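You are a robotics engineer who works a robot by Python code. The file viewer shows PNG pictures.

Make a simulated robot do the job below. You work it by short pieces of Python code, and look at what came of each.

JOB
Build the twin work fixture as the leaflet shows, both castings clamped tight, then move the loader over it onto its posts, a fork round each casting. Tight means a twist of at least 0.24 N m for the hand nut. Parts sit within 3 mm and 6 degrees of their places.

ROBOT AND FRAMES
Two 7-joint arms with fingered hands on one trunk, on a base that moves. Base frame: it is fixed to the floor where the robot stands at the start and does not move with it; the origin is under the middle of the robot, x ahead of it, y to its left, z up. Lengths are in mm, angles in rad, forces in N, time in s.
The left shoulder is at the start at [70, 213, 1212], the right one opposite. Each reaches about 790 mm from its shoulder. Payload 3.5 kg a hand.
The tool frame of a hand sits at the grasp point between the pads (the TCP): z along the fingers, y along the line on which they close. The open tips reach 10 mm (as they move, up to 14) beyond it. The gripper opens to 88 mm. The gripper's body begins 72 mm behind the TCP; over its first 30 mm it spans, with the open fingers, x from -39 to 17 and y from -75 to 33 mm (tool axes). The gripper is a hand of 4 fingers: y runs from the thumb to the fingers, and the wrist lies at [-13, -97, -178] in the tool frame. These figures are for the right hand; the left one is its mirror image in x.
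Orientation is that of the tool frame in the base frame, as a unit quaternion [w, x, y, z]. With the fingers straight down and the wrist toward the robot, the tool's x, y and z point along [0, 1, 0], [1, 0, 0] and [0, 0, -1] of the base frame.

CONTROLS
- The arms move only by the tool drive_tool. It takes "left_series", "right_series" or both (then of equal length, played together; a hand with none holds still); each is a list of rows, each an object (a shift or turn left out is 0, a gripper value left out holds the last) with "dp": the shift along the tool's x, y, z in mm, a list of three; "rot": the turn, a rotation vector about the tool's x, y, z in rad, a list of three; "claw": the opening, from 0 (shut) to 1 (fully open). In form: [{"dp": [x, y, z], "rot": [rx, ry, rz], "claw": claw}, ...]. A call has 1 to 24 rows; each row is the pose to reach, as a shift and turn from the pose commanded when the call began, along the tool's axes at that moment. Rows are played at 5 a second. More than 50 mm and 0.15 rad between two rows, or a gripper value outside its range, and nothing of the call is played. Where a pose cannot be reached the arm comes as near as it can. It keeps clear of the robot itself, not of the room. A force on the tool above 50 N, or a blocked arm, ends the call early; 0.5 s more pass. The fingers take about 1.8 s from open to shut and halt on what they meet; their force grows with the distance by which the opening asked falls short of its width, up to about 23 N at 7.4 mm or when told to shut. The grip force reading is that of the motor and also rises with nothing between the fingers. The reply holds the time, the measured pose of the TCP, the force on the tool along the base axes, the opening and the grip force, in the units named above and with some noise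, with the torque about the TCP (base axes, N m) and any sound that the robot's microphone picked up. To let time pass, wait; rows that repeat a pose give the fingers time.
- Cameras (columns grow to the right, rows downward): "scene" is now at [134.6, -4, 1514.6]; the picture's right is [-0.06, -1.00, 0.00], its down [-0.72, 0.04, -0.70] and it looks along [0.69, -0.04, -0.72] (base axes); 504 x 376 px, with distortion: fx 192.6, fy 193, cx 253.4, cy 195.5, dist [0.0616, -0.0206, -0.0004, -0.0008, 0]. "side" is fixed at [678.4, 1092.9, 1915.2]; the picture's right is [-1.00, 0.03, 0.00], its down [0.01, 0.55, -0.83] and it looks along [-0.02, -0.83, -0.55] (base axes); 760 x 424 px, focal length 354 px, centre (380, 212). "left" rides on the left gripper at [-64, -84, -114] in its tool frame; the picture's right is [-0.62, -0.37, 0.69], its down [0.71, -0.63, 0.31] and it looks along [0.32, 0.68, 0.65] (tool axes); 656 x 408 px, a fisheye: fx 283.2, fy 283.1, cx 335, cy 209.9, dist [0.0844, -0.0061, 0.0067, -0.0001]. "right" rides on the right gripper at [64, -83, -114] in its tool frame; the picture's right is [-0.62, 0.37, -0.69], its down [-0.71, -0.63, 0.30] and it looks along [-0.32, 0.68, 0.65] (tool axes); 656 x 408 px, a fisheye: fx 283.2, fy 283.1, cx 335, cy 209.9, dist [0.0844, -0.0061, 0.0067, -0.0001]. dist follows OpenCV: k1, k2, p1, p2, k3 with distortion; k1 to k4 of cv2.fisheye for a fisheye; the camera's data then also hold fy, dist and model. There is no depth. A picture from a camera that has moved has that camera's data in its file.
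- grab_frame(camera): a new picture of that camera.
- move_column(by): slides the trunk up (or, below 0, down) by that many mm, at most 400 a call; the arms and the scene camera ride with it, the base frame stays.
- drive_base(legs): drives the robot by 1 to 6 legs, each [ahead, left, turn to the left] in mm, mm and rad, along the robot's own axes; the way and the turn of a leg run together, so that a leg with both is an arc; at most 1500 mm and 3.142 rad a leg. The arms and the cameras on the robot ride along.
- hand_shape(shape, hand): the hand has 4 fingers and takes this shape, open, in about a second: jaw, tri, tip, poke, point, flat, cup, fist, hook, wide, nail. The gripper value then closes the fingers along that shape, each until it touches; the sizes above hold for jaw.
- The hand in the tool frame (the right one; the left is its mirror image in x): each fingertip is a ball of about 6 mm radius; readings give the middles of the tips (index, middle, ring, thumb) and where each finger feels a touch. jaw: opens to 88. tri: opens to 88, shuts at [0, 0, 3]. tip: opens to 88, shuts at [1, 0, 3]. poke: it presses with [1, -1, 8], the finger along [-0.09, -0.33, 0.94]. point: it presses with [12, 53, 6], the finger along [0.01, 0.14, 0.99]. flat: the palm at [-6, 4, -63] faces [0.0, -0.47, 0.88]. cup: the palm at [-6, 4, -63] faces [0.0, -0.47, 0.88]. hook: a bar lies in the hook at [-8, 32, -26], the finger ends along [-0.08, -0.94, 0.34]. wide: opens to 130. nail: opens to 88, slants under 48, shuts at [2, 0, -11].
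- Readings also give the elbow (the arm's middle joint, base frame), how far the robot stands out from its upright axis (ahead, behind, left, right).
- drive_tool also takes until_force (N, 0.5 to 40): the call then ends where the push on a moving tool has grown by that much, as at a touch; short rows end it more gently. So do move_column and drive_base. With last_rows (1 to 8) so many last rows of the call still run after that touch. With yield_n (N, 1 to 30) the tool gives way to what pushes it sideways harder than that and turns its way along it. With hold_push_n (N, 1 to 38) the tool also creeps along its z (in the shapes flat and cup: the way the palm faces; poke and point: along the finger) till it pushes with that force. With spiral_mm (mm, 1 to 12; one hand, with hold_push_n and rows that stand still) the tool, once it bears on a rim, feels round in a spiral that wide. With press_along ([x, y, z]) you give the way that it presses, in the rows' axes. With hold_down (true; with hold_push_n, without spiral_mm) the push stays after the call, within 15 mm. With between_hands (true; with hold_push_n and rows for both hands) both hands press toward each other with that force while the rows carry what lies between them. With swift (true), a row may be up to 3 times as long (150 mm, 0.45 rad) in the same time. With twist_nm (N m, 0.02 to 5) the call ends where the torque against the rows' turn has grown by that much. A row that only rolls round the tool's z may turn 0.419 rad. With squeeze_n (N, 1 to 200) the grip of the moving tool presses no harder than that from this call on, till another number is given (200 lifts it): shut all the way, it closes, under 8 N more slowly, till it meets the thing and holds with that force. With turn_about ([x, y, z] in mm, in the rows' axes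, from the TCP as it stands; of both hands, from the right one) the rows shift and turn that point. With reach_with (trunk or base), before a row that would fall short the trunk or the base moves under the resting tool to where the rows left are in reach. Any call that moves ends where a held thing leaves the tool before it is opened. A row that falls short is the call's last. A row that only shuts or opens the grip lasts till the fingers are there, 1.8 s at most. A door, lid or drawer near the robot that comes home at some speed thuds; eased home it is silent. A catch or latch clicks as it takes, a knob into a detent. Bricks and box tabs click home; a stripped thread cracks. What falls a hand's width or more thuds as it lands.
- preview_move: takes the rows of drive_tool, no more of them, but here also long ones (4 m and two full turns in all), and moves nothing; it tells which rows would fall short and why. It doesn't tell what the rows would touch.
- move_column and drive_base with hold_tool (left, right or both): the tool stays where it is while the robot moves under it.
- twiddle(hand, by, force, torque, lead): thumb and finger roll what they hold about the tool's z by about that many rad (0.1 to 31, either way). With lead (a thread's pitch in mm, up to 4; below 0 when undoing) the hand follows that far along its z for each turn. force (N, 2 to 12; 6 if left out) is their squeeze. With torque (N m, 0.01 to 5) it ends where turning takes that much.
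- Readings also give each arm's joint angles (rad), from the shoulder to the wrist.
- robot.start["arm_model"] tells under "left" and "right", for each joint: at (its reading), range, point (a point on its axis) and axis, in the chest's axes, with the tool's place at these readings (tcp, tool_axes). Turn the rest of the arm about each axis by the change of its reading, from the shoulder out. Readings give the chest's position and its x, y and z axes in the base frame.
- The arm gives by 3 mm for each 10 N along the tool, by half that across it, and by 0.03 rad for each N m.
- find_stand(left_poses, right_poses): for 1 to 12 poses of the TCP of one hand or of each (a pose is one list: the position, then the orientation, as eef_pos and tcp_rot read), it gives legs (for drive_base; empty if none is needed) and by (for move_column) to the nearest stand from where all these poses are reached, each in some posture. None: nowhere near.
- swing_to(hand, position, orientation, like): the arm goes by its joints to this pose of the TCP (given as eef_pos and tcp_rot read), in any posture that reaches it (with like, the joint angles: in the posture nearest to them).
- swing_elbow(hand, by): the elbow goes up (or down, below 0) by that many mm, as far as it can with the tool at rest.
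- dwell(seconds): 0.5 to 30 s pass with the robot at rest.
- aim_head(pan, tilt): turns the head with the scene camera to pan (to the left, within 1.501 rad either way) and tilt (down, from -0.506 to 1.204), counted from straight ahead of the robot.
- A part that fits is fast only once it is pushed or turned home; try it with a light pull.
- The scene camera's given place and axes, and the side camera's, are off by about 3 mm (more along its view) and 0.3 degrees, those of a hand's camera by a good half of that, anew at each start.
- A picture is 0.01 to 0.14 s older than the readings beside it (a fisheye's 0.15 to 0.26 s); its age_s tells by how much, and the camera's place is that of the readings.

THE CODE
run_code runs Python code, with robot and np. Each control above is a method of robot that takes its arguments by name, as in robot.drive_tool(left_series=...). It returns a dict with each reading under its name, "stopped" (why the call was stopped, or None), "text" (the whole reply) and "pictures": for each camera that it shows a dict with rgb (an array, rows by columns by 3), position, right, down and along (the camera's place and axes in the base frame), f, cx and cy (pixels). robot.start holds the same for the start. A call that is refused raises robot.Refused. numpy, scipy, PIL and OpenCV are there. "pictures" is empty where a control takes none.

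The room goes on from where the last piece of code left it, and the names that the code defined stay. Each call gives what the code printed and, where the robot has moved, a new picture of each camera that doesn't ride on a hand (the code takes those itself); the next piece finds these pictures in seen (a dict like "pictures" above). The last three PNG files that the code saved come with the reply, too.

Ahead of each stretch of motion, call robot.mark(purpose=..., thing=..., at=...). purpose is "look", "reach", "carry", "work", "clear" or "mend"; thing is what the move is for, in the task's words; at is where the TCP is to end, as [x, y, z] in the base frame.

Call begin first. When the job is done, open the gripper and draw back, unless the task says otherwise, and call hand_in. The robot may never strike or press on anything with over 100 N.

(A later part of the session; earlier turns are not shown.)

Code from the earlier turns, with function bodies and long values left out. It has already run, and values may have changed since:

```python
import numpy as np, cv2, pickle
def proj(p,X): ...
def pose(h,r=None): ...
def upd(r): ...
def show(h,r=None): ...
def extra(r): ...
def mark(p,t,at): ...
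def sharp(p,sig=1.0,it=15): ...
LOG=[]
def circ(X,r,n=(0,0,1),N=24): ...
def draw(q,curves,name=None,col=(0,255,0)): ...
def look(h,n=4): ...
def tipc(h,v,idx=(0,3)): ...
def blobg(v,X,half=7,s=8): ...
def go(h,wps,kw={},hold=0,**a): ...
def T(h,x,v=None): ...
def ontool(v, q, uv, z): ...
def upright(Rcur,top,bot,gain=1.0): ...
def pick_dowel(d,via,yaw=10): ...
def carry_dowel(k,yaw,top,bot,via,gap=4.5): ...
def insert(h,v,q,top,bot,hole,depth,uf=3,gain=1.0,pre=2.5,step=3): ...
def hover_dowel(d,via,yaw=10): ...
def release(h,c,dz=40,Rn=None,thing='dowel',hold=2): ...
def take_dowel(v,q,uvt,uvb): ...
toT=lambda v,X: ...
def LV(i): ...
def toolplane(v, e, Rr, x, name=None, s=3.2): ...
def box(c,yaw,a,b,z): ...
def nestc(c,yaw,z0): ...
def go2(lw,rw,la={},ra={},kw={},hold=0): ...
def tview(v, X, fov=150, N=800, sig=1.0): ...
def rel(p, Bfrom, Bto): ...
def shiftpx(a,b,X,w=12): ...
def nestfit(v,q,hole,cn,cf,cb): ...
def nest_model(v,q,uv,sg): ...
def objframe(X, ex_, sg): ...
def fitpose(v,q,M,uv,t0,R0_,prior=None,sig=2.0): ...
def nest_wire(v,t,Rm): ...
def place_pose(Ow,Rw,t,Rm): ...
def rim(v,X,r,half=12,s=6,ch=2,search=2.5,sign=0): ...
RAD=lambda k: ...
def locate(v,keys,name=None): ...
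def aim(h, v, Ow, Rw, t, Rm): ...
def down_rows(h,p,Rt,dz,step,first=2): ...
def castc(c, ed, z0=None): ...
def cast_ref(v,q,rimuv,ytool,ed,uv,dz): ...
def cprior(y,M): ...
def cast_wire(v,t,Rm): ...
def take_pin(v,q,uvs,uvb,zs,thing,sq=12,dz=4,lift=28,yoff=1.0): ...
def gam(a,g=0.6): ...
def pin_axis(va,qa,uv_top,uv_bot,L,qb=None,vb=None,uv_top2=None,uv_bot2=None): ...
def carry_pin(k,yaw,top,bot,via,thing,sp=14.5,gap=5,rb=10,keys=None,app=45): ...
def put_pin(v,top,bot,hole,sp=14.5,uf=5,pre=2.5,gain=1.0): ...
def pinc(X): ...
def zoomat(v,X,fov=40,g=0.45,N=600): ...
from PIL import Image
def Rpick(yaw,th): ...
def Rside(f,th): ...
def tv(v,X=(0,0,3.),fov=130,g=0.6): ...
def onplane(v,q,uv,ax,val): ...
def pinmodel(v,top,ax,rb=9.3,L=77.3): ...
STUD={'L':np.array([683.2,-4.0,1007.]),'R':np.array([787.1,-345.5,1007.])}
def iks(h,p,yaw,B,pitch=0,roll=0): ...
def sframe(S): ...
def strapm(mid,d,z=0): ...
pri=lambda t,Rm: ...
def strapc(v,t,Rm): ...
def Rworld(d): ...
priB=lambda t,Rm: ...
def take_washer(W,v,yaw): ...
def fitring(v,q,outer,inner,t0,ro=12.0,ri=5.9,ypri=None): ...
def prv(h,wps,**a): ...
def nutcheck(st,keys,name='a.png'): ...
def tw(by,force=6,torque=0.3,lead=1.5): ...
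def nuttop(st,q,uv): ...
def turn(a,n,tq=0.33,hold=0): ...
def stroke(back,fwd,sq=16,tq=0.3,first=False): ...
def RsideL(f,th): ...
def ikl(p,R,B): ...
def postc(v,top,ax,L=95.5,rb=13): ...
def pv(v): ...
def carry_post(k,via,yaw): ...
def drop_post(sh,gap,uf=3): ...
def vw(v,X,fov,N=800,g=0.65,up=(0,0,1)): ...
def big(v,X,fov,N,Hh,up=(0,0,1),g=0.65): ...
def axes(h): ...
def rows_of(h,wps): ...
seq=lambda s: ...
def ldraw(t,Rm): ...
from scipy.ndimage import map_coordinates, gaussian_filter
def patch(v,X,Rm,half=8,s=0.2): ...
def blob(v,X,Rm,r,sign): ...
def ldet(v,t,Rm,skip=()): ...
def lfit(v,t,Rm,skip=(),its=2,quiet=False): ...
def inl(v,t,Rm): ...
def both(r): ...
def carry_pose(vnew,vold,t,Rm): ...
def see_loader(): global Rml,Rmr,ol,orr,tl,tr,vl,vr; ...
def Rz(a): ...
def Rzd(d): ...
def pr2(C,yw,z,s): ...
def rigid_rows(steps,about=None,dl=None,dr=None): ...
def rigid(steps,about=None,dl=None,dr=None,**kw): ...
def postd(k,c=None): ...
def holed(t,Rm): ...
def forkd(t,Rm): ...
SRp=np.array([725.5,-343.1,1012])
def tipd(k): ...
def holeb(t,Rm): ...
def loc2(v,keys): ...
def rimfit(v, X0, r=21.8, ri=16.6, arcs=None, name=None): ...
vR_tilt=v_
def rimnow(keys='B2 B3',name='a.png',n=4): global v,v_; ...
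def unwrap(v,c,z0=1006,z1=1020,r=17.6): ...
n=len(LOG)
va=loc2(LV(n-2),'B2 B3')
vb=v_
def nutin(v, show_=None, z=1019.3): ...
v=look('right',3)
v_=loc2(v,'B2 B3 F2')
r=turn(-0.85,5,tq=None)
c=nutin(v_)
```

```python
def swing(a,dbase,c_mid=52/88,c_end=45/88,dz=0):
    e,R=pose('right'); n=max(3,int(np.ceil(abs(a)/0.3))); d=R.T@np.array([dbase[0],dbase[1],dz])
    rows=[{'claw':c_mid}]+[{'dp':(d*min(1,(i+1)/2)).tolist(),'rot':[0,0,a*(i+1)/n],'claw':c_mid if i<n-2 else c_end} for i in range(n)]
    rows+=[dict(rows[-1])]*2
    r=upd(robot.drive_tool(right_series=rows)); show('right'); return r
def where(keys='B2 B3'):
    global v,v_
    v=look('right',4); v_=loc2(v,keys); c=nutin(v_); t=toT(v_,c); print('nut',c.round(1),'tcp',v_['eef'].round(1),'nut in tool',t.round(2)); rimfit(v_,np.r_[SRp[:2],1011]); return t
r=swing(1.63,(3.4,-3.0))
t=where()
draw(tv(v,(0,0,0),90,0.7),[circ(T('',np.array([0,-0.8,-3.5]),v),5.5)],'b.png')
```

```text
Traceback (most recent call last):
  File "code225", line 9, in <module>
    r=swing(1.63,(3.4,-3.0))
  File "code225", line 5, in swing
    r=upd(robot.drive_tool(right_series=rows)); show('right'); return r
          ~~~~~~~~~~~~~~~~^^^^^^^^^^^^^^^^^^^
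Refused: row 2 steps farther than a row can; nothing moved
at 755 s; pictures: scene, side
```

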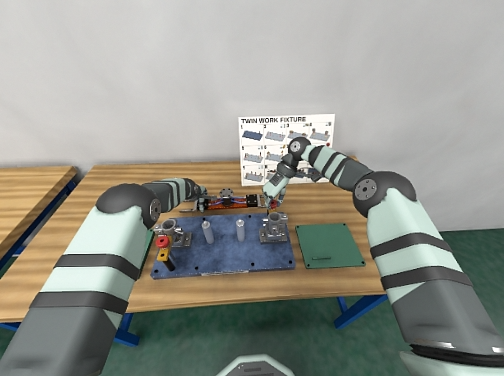

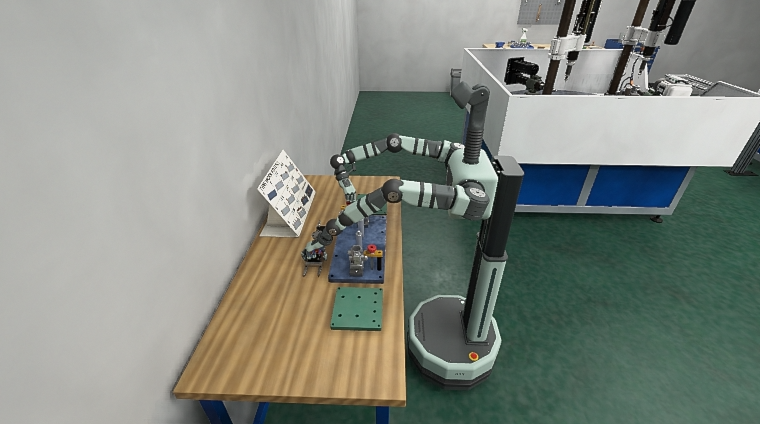

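```python
def swing(a,dbase,c_mid=52/88,c_end=45/88,dz=0):
    e,R=pose('right'); d=(R.T@np.array([dbase[0],dbase[1],dz])).tolist(); a0=np.sign(a)*0.12
    n=max(2,int(np.ceil(abs(a-a0)/0.3)))
    rows=[{'claw':c_mid},{'dp':d,'rot':[0,0,a0]}]+[{'dp':d,'rot':[0,0,a0+(a-a0)*(i+1)/n],'claw':c_mid if i<n-2 else c_end} for i in range(n)]
    rows+=[dict(rows[-1])]*2
    r=upd(robot.drive_tool(right_series=rows)); show('right'); return r
r=swing(1.63,(3.4,-3.0))
t=where()
draw(tv(v,(0,0,0),90,0.7),[circ(T('',np.array([0,-0.8,-3.5]),v),5.5)],'b.png')
```

```text
right t 758.7 pos [ 789.1 -345.3 1015.2] yaw 26.3 z [0.006, 0.006, -1.0] F [1.1, 0.2, 1.0] M [0.03, 0.0, -0.01] w 45.2 gf 0.0 stop None
locate [ 0.16 -1.12  0.53 -1.09 -0.27  0.34] res mm [('B2', [0.3, -0.0]), ('B3', [-0.4, 0.2])]
locate [-0.07 -0.05  0.17 -0.41 -0.    0.61] res mm [('B2', [0.3, -0.0]), ('B3', [-0.3, 0.1])]
nut [ 788.5 -346.7 1019.3] tcp [ 789.2 -346.5 1016. ] nut in tool [ 0.19 -0.71 -3.35]
rim offset [ 7.5 -1.   0. ]
at 759 s; pictures: scene, side, b.png
```

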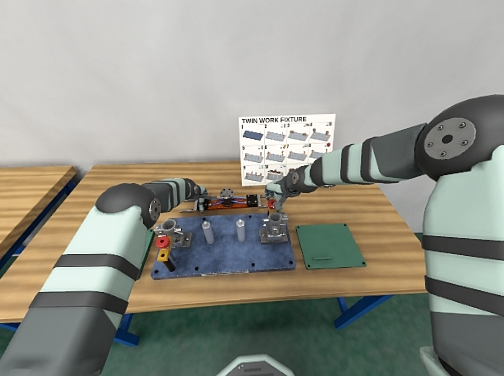

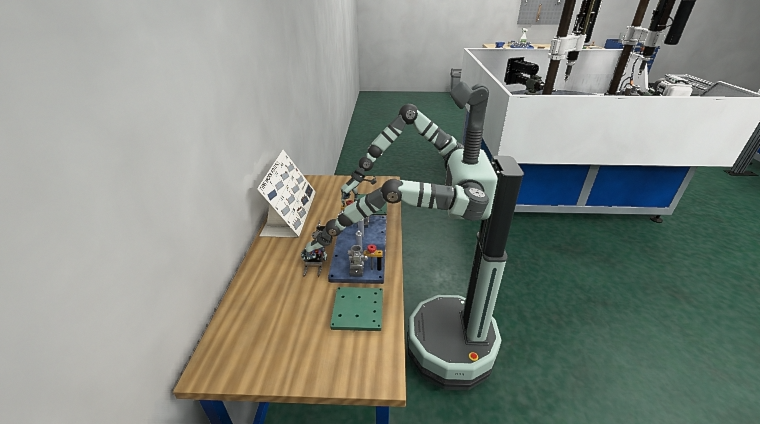

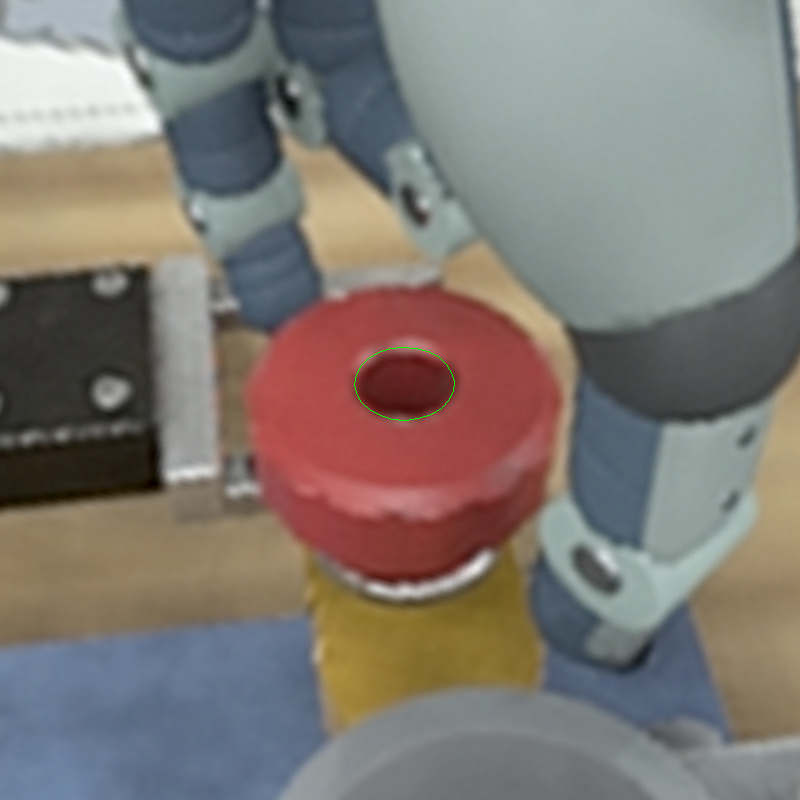

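```python
rows=[{'claw':0.0}]+[{'rot':[0,0,-1.55*(i+1)/8]} for i in range(8)]+[{'rot':[0,0,-1.55]}]*2
r=upd(robot.drive_tool(right_series=rows,squeeze_n=12)); show('right'); extra(r); print(r['right_fingertips'])
rimnow('B3 F2 F3'); c=nutin(v_); print('nut in tool',toT(v_,c).round(2))
```

```text
right t 761.9 pos [ 789.  -346.1 1015.1] yaw 115.4 z [0.001, 0.006, -1.0] F [-4.0, 2.6, -0.4] M [0.02, 0.01, -0.07] w 25.3 gf 11.8 stop None
  > right_touch: [[-0.6, 17.4, 2.0], -, -, [-0.6, -16.0, 3.0]]
  > right joints allow a turn about the tool's z of: [2.793, -0.349]
[[-1.2, 20.1, 3.3], [-6.9, -1.8, -49.7], [-20.7, -4.4, -54.9], [-0.7, -20.7, 2.7]]
locate [-2.78 -0.51 -0.52  0.74  1.57 -0.76] res mm [('B3', [0.4, 0.6]), ('F2', [1.8, -1.6]), ('F3', [-1.0, 0.2])]
locate [-0.63 -0.63  1.84  0.09  1.4  -2.2 ] res mm [('B3', [0.0, 0.3]), ('F2', [0.0, -0.2]), ('F3', [0.1, -0.2])]
rim offset [5.75 0.   0.  ]
tcp [ 785.6 -347.2 1016.4]
nut in tool [-1.69  0.89 -2.85]
at 762 s; pictures: scene, side, a.png
```

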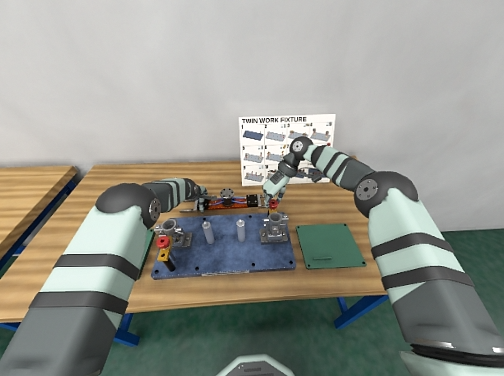

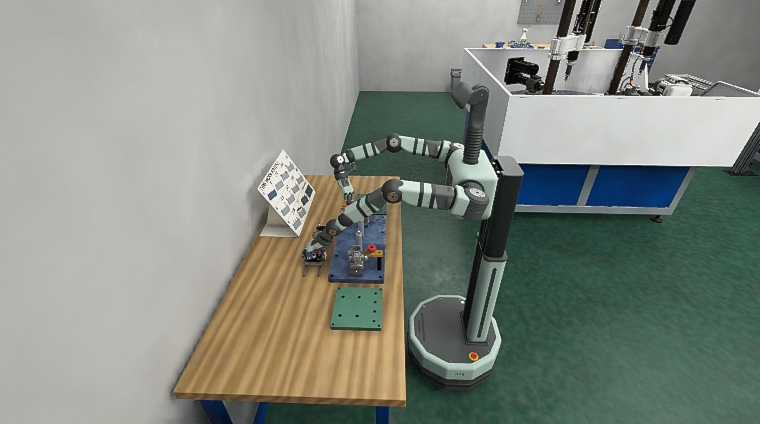

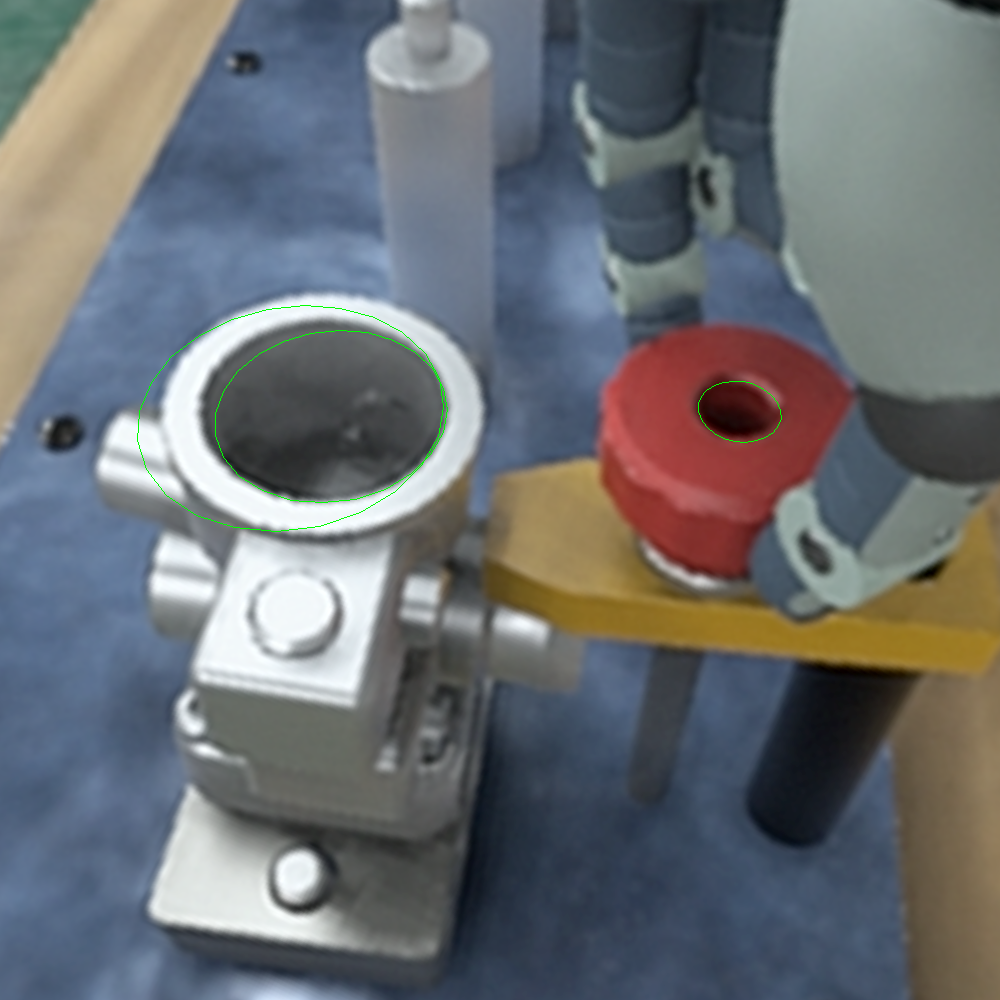

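```python
def stroke2(back,fwd,sq=12,c_mid=50/88,tq=None,hold=2,fstep=0.2):
    nb=int(np.ceil(abs(back)/0.35)); nf=int(np.ceil(abs(fwd)/fstep))
    rows=[{'claw':c_mid}]+[{'rot':[0,0,back*(i+1)/nb],'claw':c_mid if i<nb-2 else 45/88} for i in range(nb)]+[{'rot':[0,0,back]},{'rot':[0,0,back],'claw':0.0}]
    rows+=[{'rot':[0,0,back+fwd*(i+1)/nf]} for i in range(nf)]+[{'rot':[0,0,back+fwd]}]*hold
    r=upd(robot.drive_tool(right_series=rows,squeeze_n=sq,**({'twist_nm':tq} if tq else {}))); show('right'); extra(r); print(r['right_fingertips']); return r
r=stroke2(1.55,-1.55,sq=10)
rimnow('B3 F2 F3'); c=nutin(v_); print('nut in tool',toT(v_,c).round(2))
```

```text
right t 768.1 pos [ 790.3 -345.5 1015.7] yaw 115.1 z [0.002, 0.011, -1.0] F [0.2, 4.4, 0.7] M [0.01, 0.04, -0.04] w 28.2 gf 10.3 stop None
  > right_touch: [[-0.1, 16.5, 3.4], -, -, [-0.8, -16.2, 3.1]]
  > right joints allow a turn about the tool's z of: [2.618, 0.0]
[[0.2, 20.0, 3.1], [-6.9, -1.8, -49.7], [-20.7, -4.4, -54.9], [0.1, -19.8, 2.7]]
locate [-2.6  -1.25  0.46 -0.54  1.56 -1.11] res mm [('B3', [0.0, 0.2]), ('F2', [-0.1, 0.0]), ('F3', [0.2, -0.2])]
locate [-0.05 -0.06  0.08 -0.16  0.23 -0.86] res mm [('B3', [-0.0, 0.1]), ('F2', [-0.1, 0.1]), ('F3', [0.1, -0.1])]
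rim offset [-1.75 -0.25  0.  ]
tcp [ 787.6 -346.9 1016.1]
nut in tool [-0.22  1.28 -3.17]
at 768 s; pictures: scene, side, a.png
```

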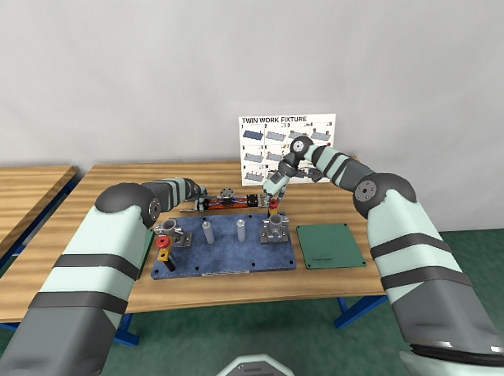

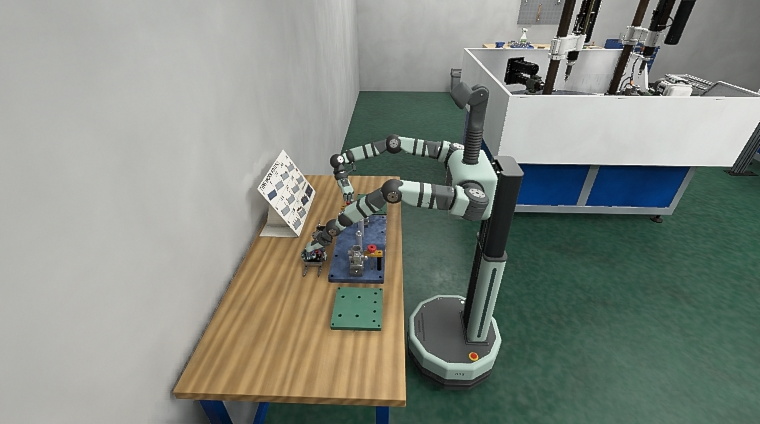

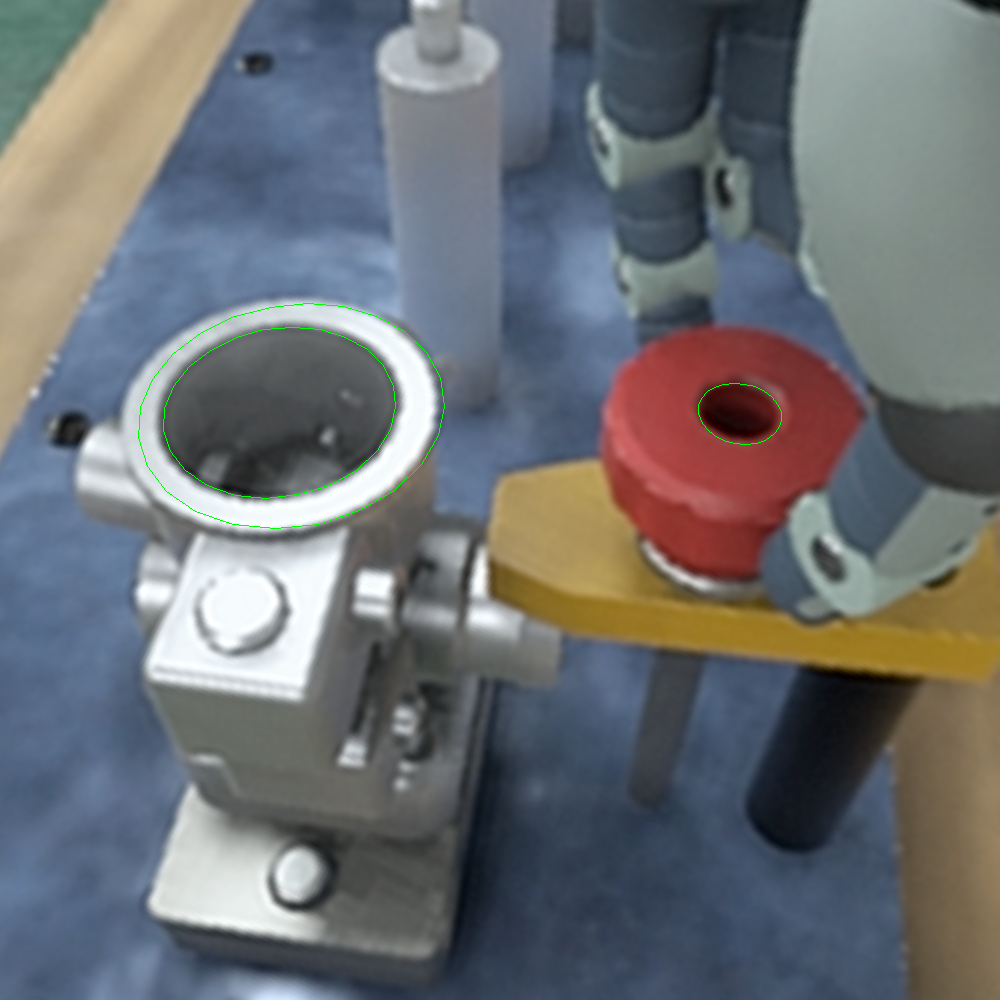

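```python
mark('mend','right hand nut',pose('right')[0].tolist())
vR_up=v_
r=turn(1.55,8,tq=0.15,hold=2); print(r['right_fingertips'])
rimnow('B2 B3'); c=nutin(v_); print('nut in tool',toT(v_,c).round(2),c)
```

```text
right t 770.3 pos [ 789.7 -345.9 1015.4] yaw 26.4 z [0.005, 0.008, -1.0] F [0.0, 0.2, 0.6] M [0.02, -0.02, 0.03] w 28.1 gf 10.4 stop None
  > right_touch: [[0.9, 15.9, 2.2], -, -, [-1.3, -16.7, 2.1]]
  > right joints allow a turn about the tool's z of: [1.047, -1.571]
[[1.6, 18.9, 2.8], [-6.9, -1.8, -49.7], [-20.7, -4.4, -54.9], [-0.6, -20.0, 2.2]]
locate [-0.86 -0.44  0.17 -0.18  0.38 -0.35] res mm [('B2', [-0.0, -0.1]), ('B3', [0.1, 0.1])]
locate [-0.16 -0.02  0.22  0.11  0.01 -0.2 ] res mm [('B2', [-0.1, -0.1]), ('B3', [0.1, 0.0])]
rim offset [-1.   -0.75  0.  ]
tcp [ 788.6 -346.4 1015.8]
nut in tool [-0.18 -0.65 -3.55] [ 788.1 -346.9 1019.3]
at 770 s; pictures: scene, side, a.png
```

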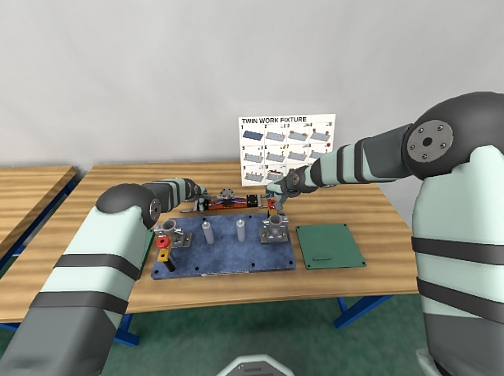

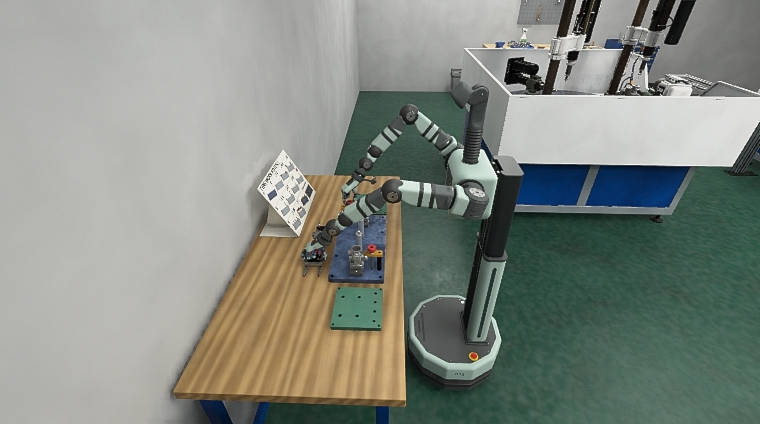

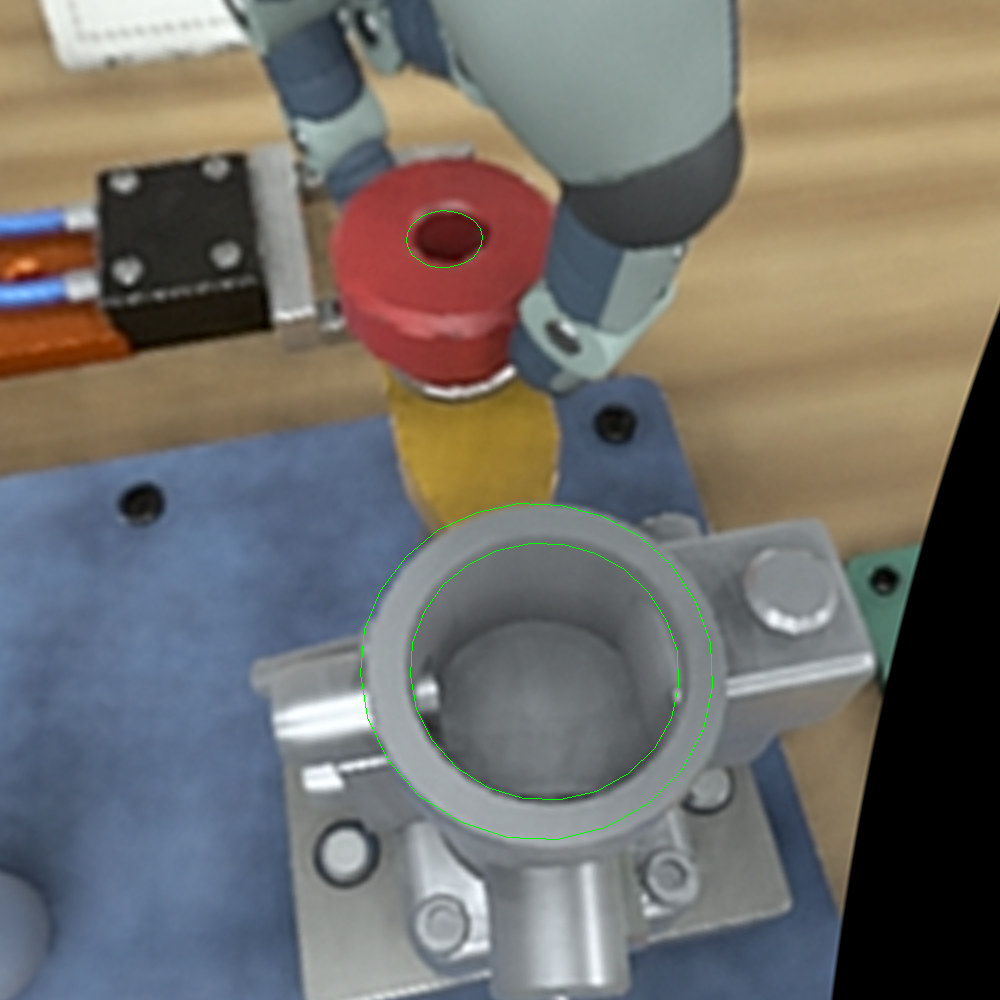

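```python
r=stroke2(-1.55,1.55,sq=14,tq=0.13)
e,R=pose('right'); yw=np.degrees(np.arctan2(R[1,1],R[0,1]))
rimnow('B2 B3' if yw<55 else 'B2 B3 F2' if yw<95 else 'B3 F2 F3'); c=nutin(v_); print('nut in tool',toT(v_,c).round(2),c)
```

```text
right t 776.4 pos [ 792.4 -351.5 1015.1] yaw 25.8 z [0.01, 0.001, -1.0] F [4.1, -6.9, -0.7] M [0.02, -0.04, 0.12] w 23.4 gf 13.9 stop None
  > right_touch: [[0.6, 14.9, 3.1], -, -, [0.6, -14.3, 2.6]]
  > right joints allow a turn about the tool's z of: [1.047, -1.571]
[[-0.1, 18.3, 3.0], [-6.2, -0.8, -49.2], [-20.9, -3.0, -55.6], [-2.3, -17.2, 1.8]]
locate [-1.31 -1.14 -0.11 -0.88  0.65  0.09] res mm [('B2', [0.2, -0.0]), ('B3', [-0.1, 0.1])]
locate [-0.12 -0.03  0.12 -0.3   0.05  0.46] res mm [('B2', [0.2, -0.0]), ('B3', [-0.2, 0.1])]
rim offset [-1.  0.  0.]
tcp [ 790.9 -352.7 1015.1]
nut in tool [ 7.   -0.12 -4.27] [ 787.7 -346.5 1019.3]
at 776 s; pictures: scene, side, a.png
```

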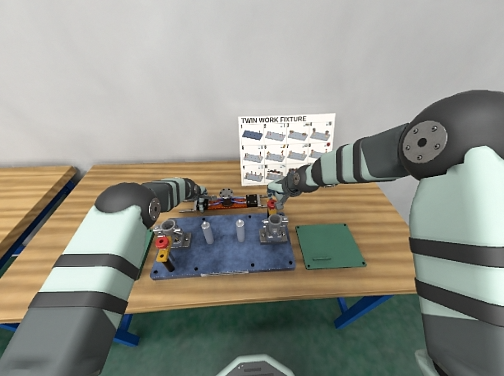

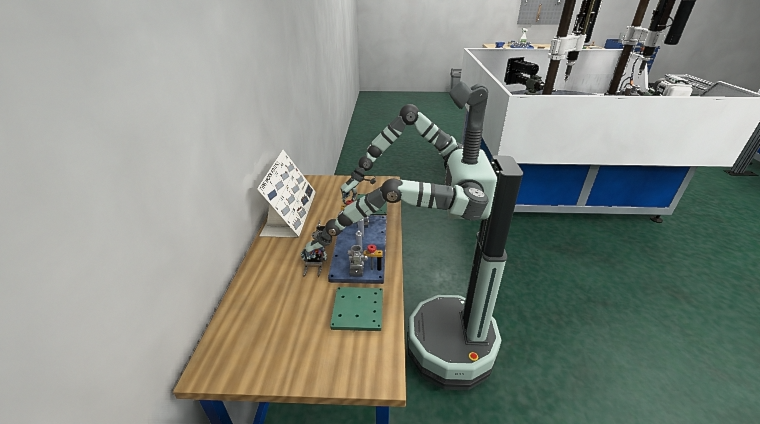

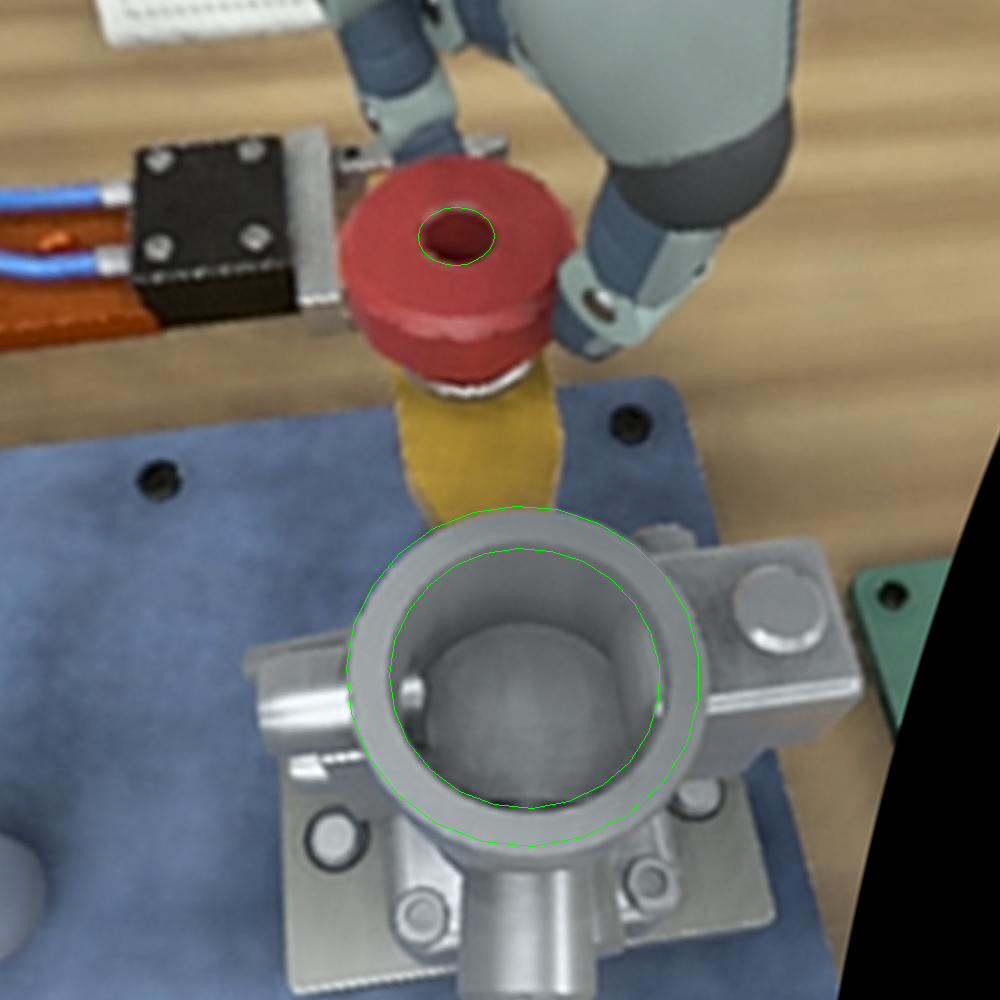

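```python
r=swing(-1.1,(-0.6,0.3))
t=where('B2 B3 F2')
draw(tv(v,(0,0,0),90,0.7),[circ(T('',np.array([0,-0.5,-3.5]),v),5.5)],'b.png')
```

```text
right t 780.3 pos [ 788.1 -345.5 1015. ] yaw 89.5 z [0.0, 0.002, -1.0] F [-0.5, 0.5, 0.2] M [-0.01, 0.01, 0.01] w 44.4 gf 0.1 stop None
locate [-1.82 -0.68  0.57 -0.62  0.99  1.73] res mm [('B2', [3.7, 2.5]), ('B3', [-0.5, 0.2]), ('F2', [0.1, -0.1])]
locate [ 0.07 -0.01  0.21 -0.33  0.19  0.61] res mm [('B2', [3.9, 2.6]), ('B3', [-0.4, 0.2]), ('F2', [-0.1, -0.2])]
nut [ 786.9 -346.1 1019.3] tcp [ 786.  -346.1 1015.6] nut in tool [-0.88  0.06 -3.68]
rim offset [-1.75  0.    0.  ]
at 780 s; pictures: scene, side, b.png
```

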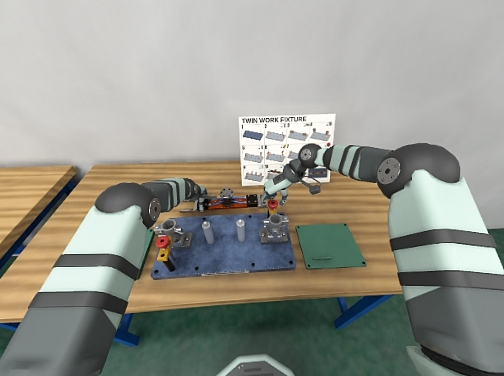

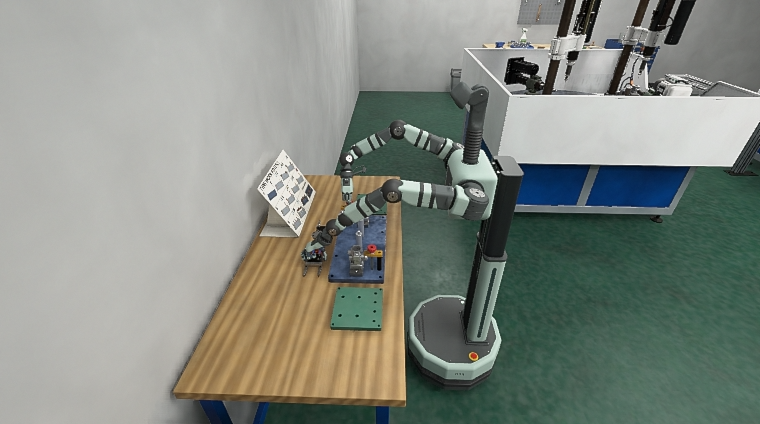

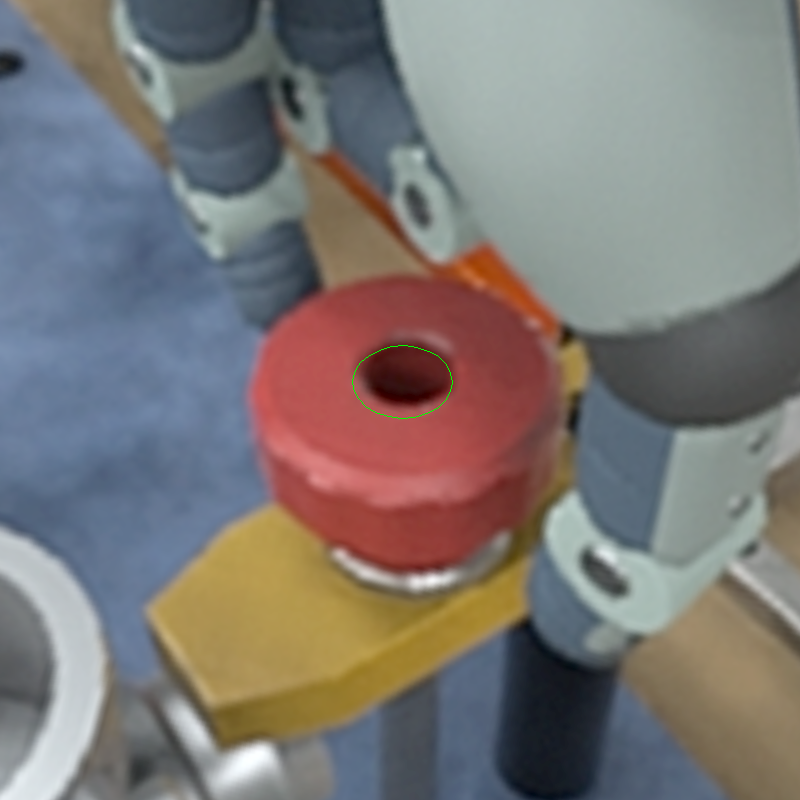

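```python
n=8; A=1.05
rows=[{'claw':0.0}]+[{'dp':[0,0,0.24*A*(i+1)/n],'rot':[0,0,A*(i+1)/n]} for i in range(n)]+[{'dp':[0,0,0.24*A],'rot':[0,0,A]}]*2
r=upd(robot.drive_tool(right_series=rows,squeeze_n=18,twist_nm=0.34)); show('right'); extra(r); print(r['right_fingertips'])
def nut_torque(r,c,v_):
    d=(c-v_['eef'])*1e-3; F=np.array(r['right_wrist_force']); return r['right_moment'][2]-np.cross(d,F)[2]
e,R=pose('right'); yw=np.degrees(np.arctan2(R[1,1],R[0,1]))
rimnow('B2 B3' if yw<55 else 'B2 B3 F2'); c=nutin(v_); print('nut in tool',toT(v_,c).round(2),c,'twist about the nut',round(nut_torque(r,c,v_),3))
```

```text
right t 784.4 pos [ 787.3 -336.  1015.9] yaw 29.5 z [0.001, 0.006, -1.0] F [0.2, 13.9, -0.3] M [0.01, -0.05, -0.02] w 16.5 gf 18.2 stop None
  > right_touch: [[0.8, 11.6, 3.0], -, -, [8.8, -5.3, -2.1]]
  > right joints allow a turn about the tool's z of: [1.047, -1.396]
[[2.3, 13.6, 2.9], [-7.1, -1.7, -49.1], [-20.8, -3.8, -55.5], [12.2, -6.2, -0.8]]
locate [-0.35 -0.5   0.04 -0.44  0.21 -0.02] res mm [('B2', [0.1, -0.0]), ('B3', [-0.1, 0.1])]
locate [-0.07 -0.02  0.06 -0.13  0.03  0.17] res mm [('B2', [0.1, -0.0]), ('B3', [-0.1, 0.0])]
rim offset [-0.75 -0.5   0.  ]
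tcp [ 786.8 -336.6 1016. ]
nut in tool [-10.29   0.9   -3.37] [ 792.7 -345.1 1019.3] twist about the nut -0.103
at 784 s; pictures: scene, side, a.png
```

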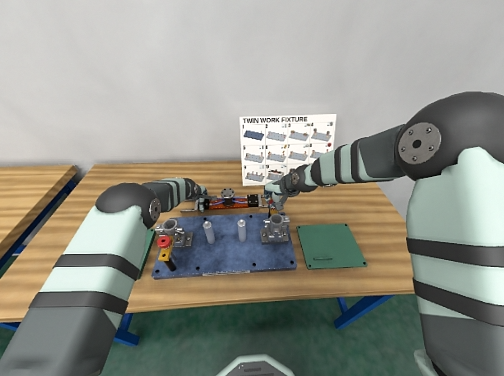

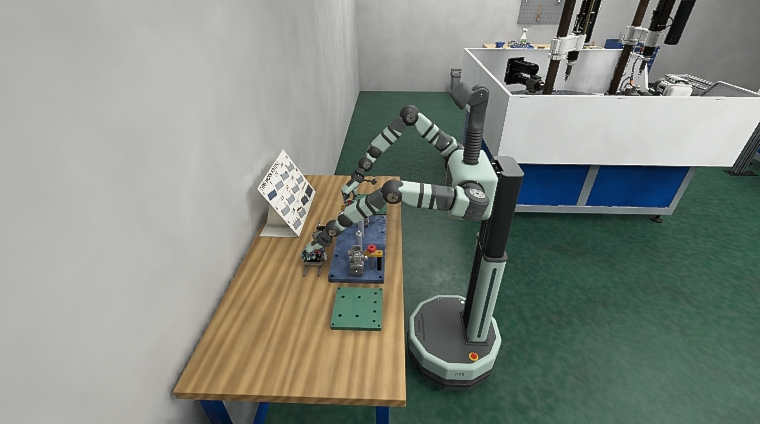

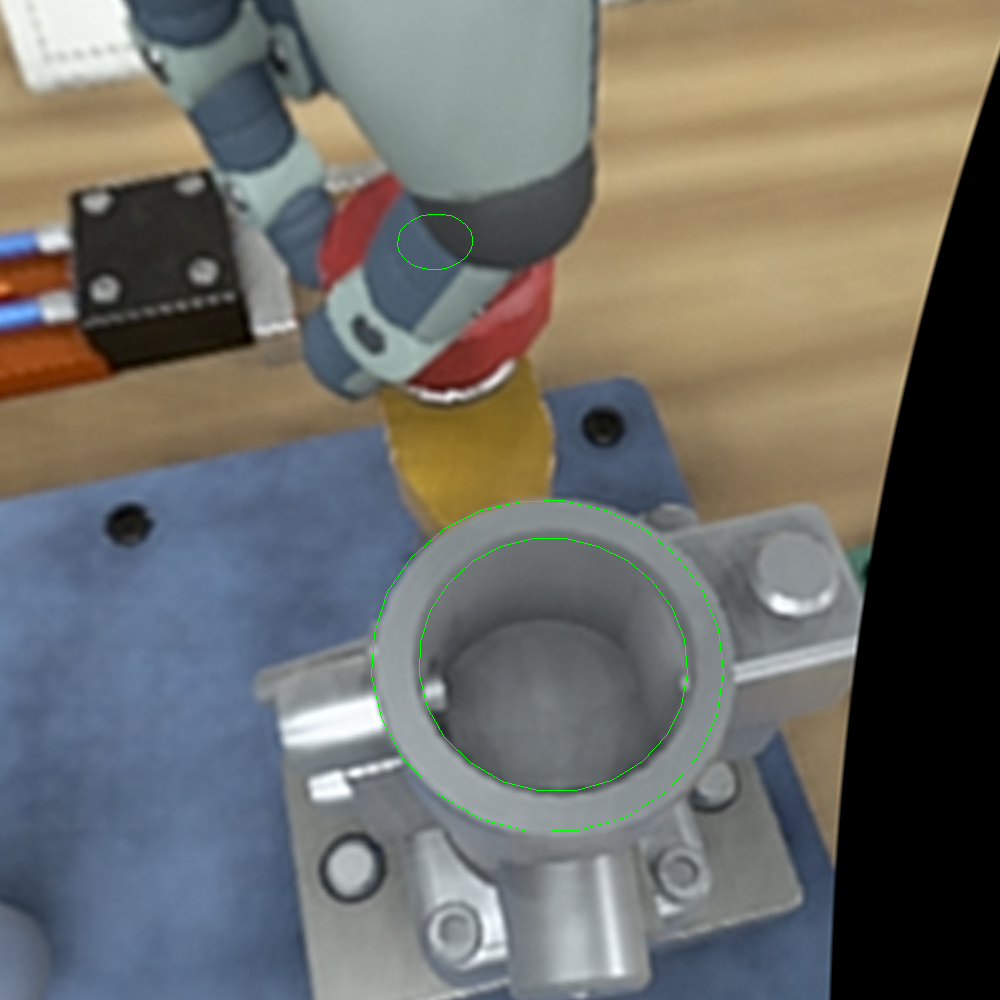

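```python
r=swing(-0.75,(0.5,-0.3),c_mid=54/88,dz=0.3)
t=where('B2 B3 F2')
draw(tv(v,(0,0,0),90,0.7),[circ(T('',np.array([0,-0.5,-3.5]),v),5.5)],'b.png')
Image.fromarray(np.vstack([unwrap(vR_tilt,STUD['R']),unwrap(vR_up,STUD['R']),unwrap(loc2(LV(len(LOG)-3),'B3 F2'),STUD['R']),unwrap(v_,STUD['R'])])).resize((1800,1400)).save('a.png')
```

```text
right t 788.2 pos [ 787.  -346.1 1015.7] yaw 72.1 z [0.003, 0.006, -1.0] F [-0.6, 0.4, -0.1] M [0.01, -0.03, -0.01] w 44.6 gf 0.2 stop None
locate [-0.64 -1.35  0.57 -0.34  0.36  0.14] res mm [('B2', [-0.3, 0.2]), ('B3', [0.0, -0.1]), ('F2', [0.2, 0.0])]
locate [-0.02 -0.09  0.16  0.06  0.03  0.05] res mm [('B2', [-0.3, 0.2]), ('B3', [0.1, -0.2]), ('F2', [0.1, 0.0])]
nut [ 787.5 -346.3 1019.3] tcp [ 786.3 -347.6 1016.4] nut in tool [-0.77  1.59 -2.91]
rim offset [-1.25 -0.5   0.  ]
locate [-1.73 -0.98  0.94 -0.28  0.65  1.01] res mm [('B3', [-0.1, 0.0]), ('F2', [0.2, 0.0])]
locate [-0.05 -0.08  0.21 -0.04 -0.04  0.34] res mm [('B3', [-0.0, -0.0]), ('F2', [0.1, 0.0])]
at 788 s; pictures: scene, side, b.png, a.png
```

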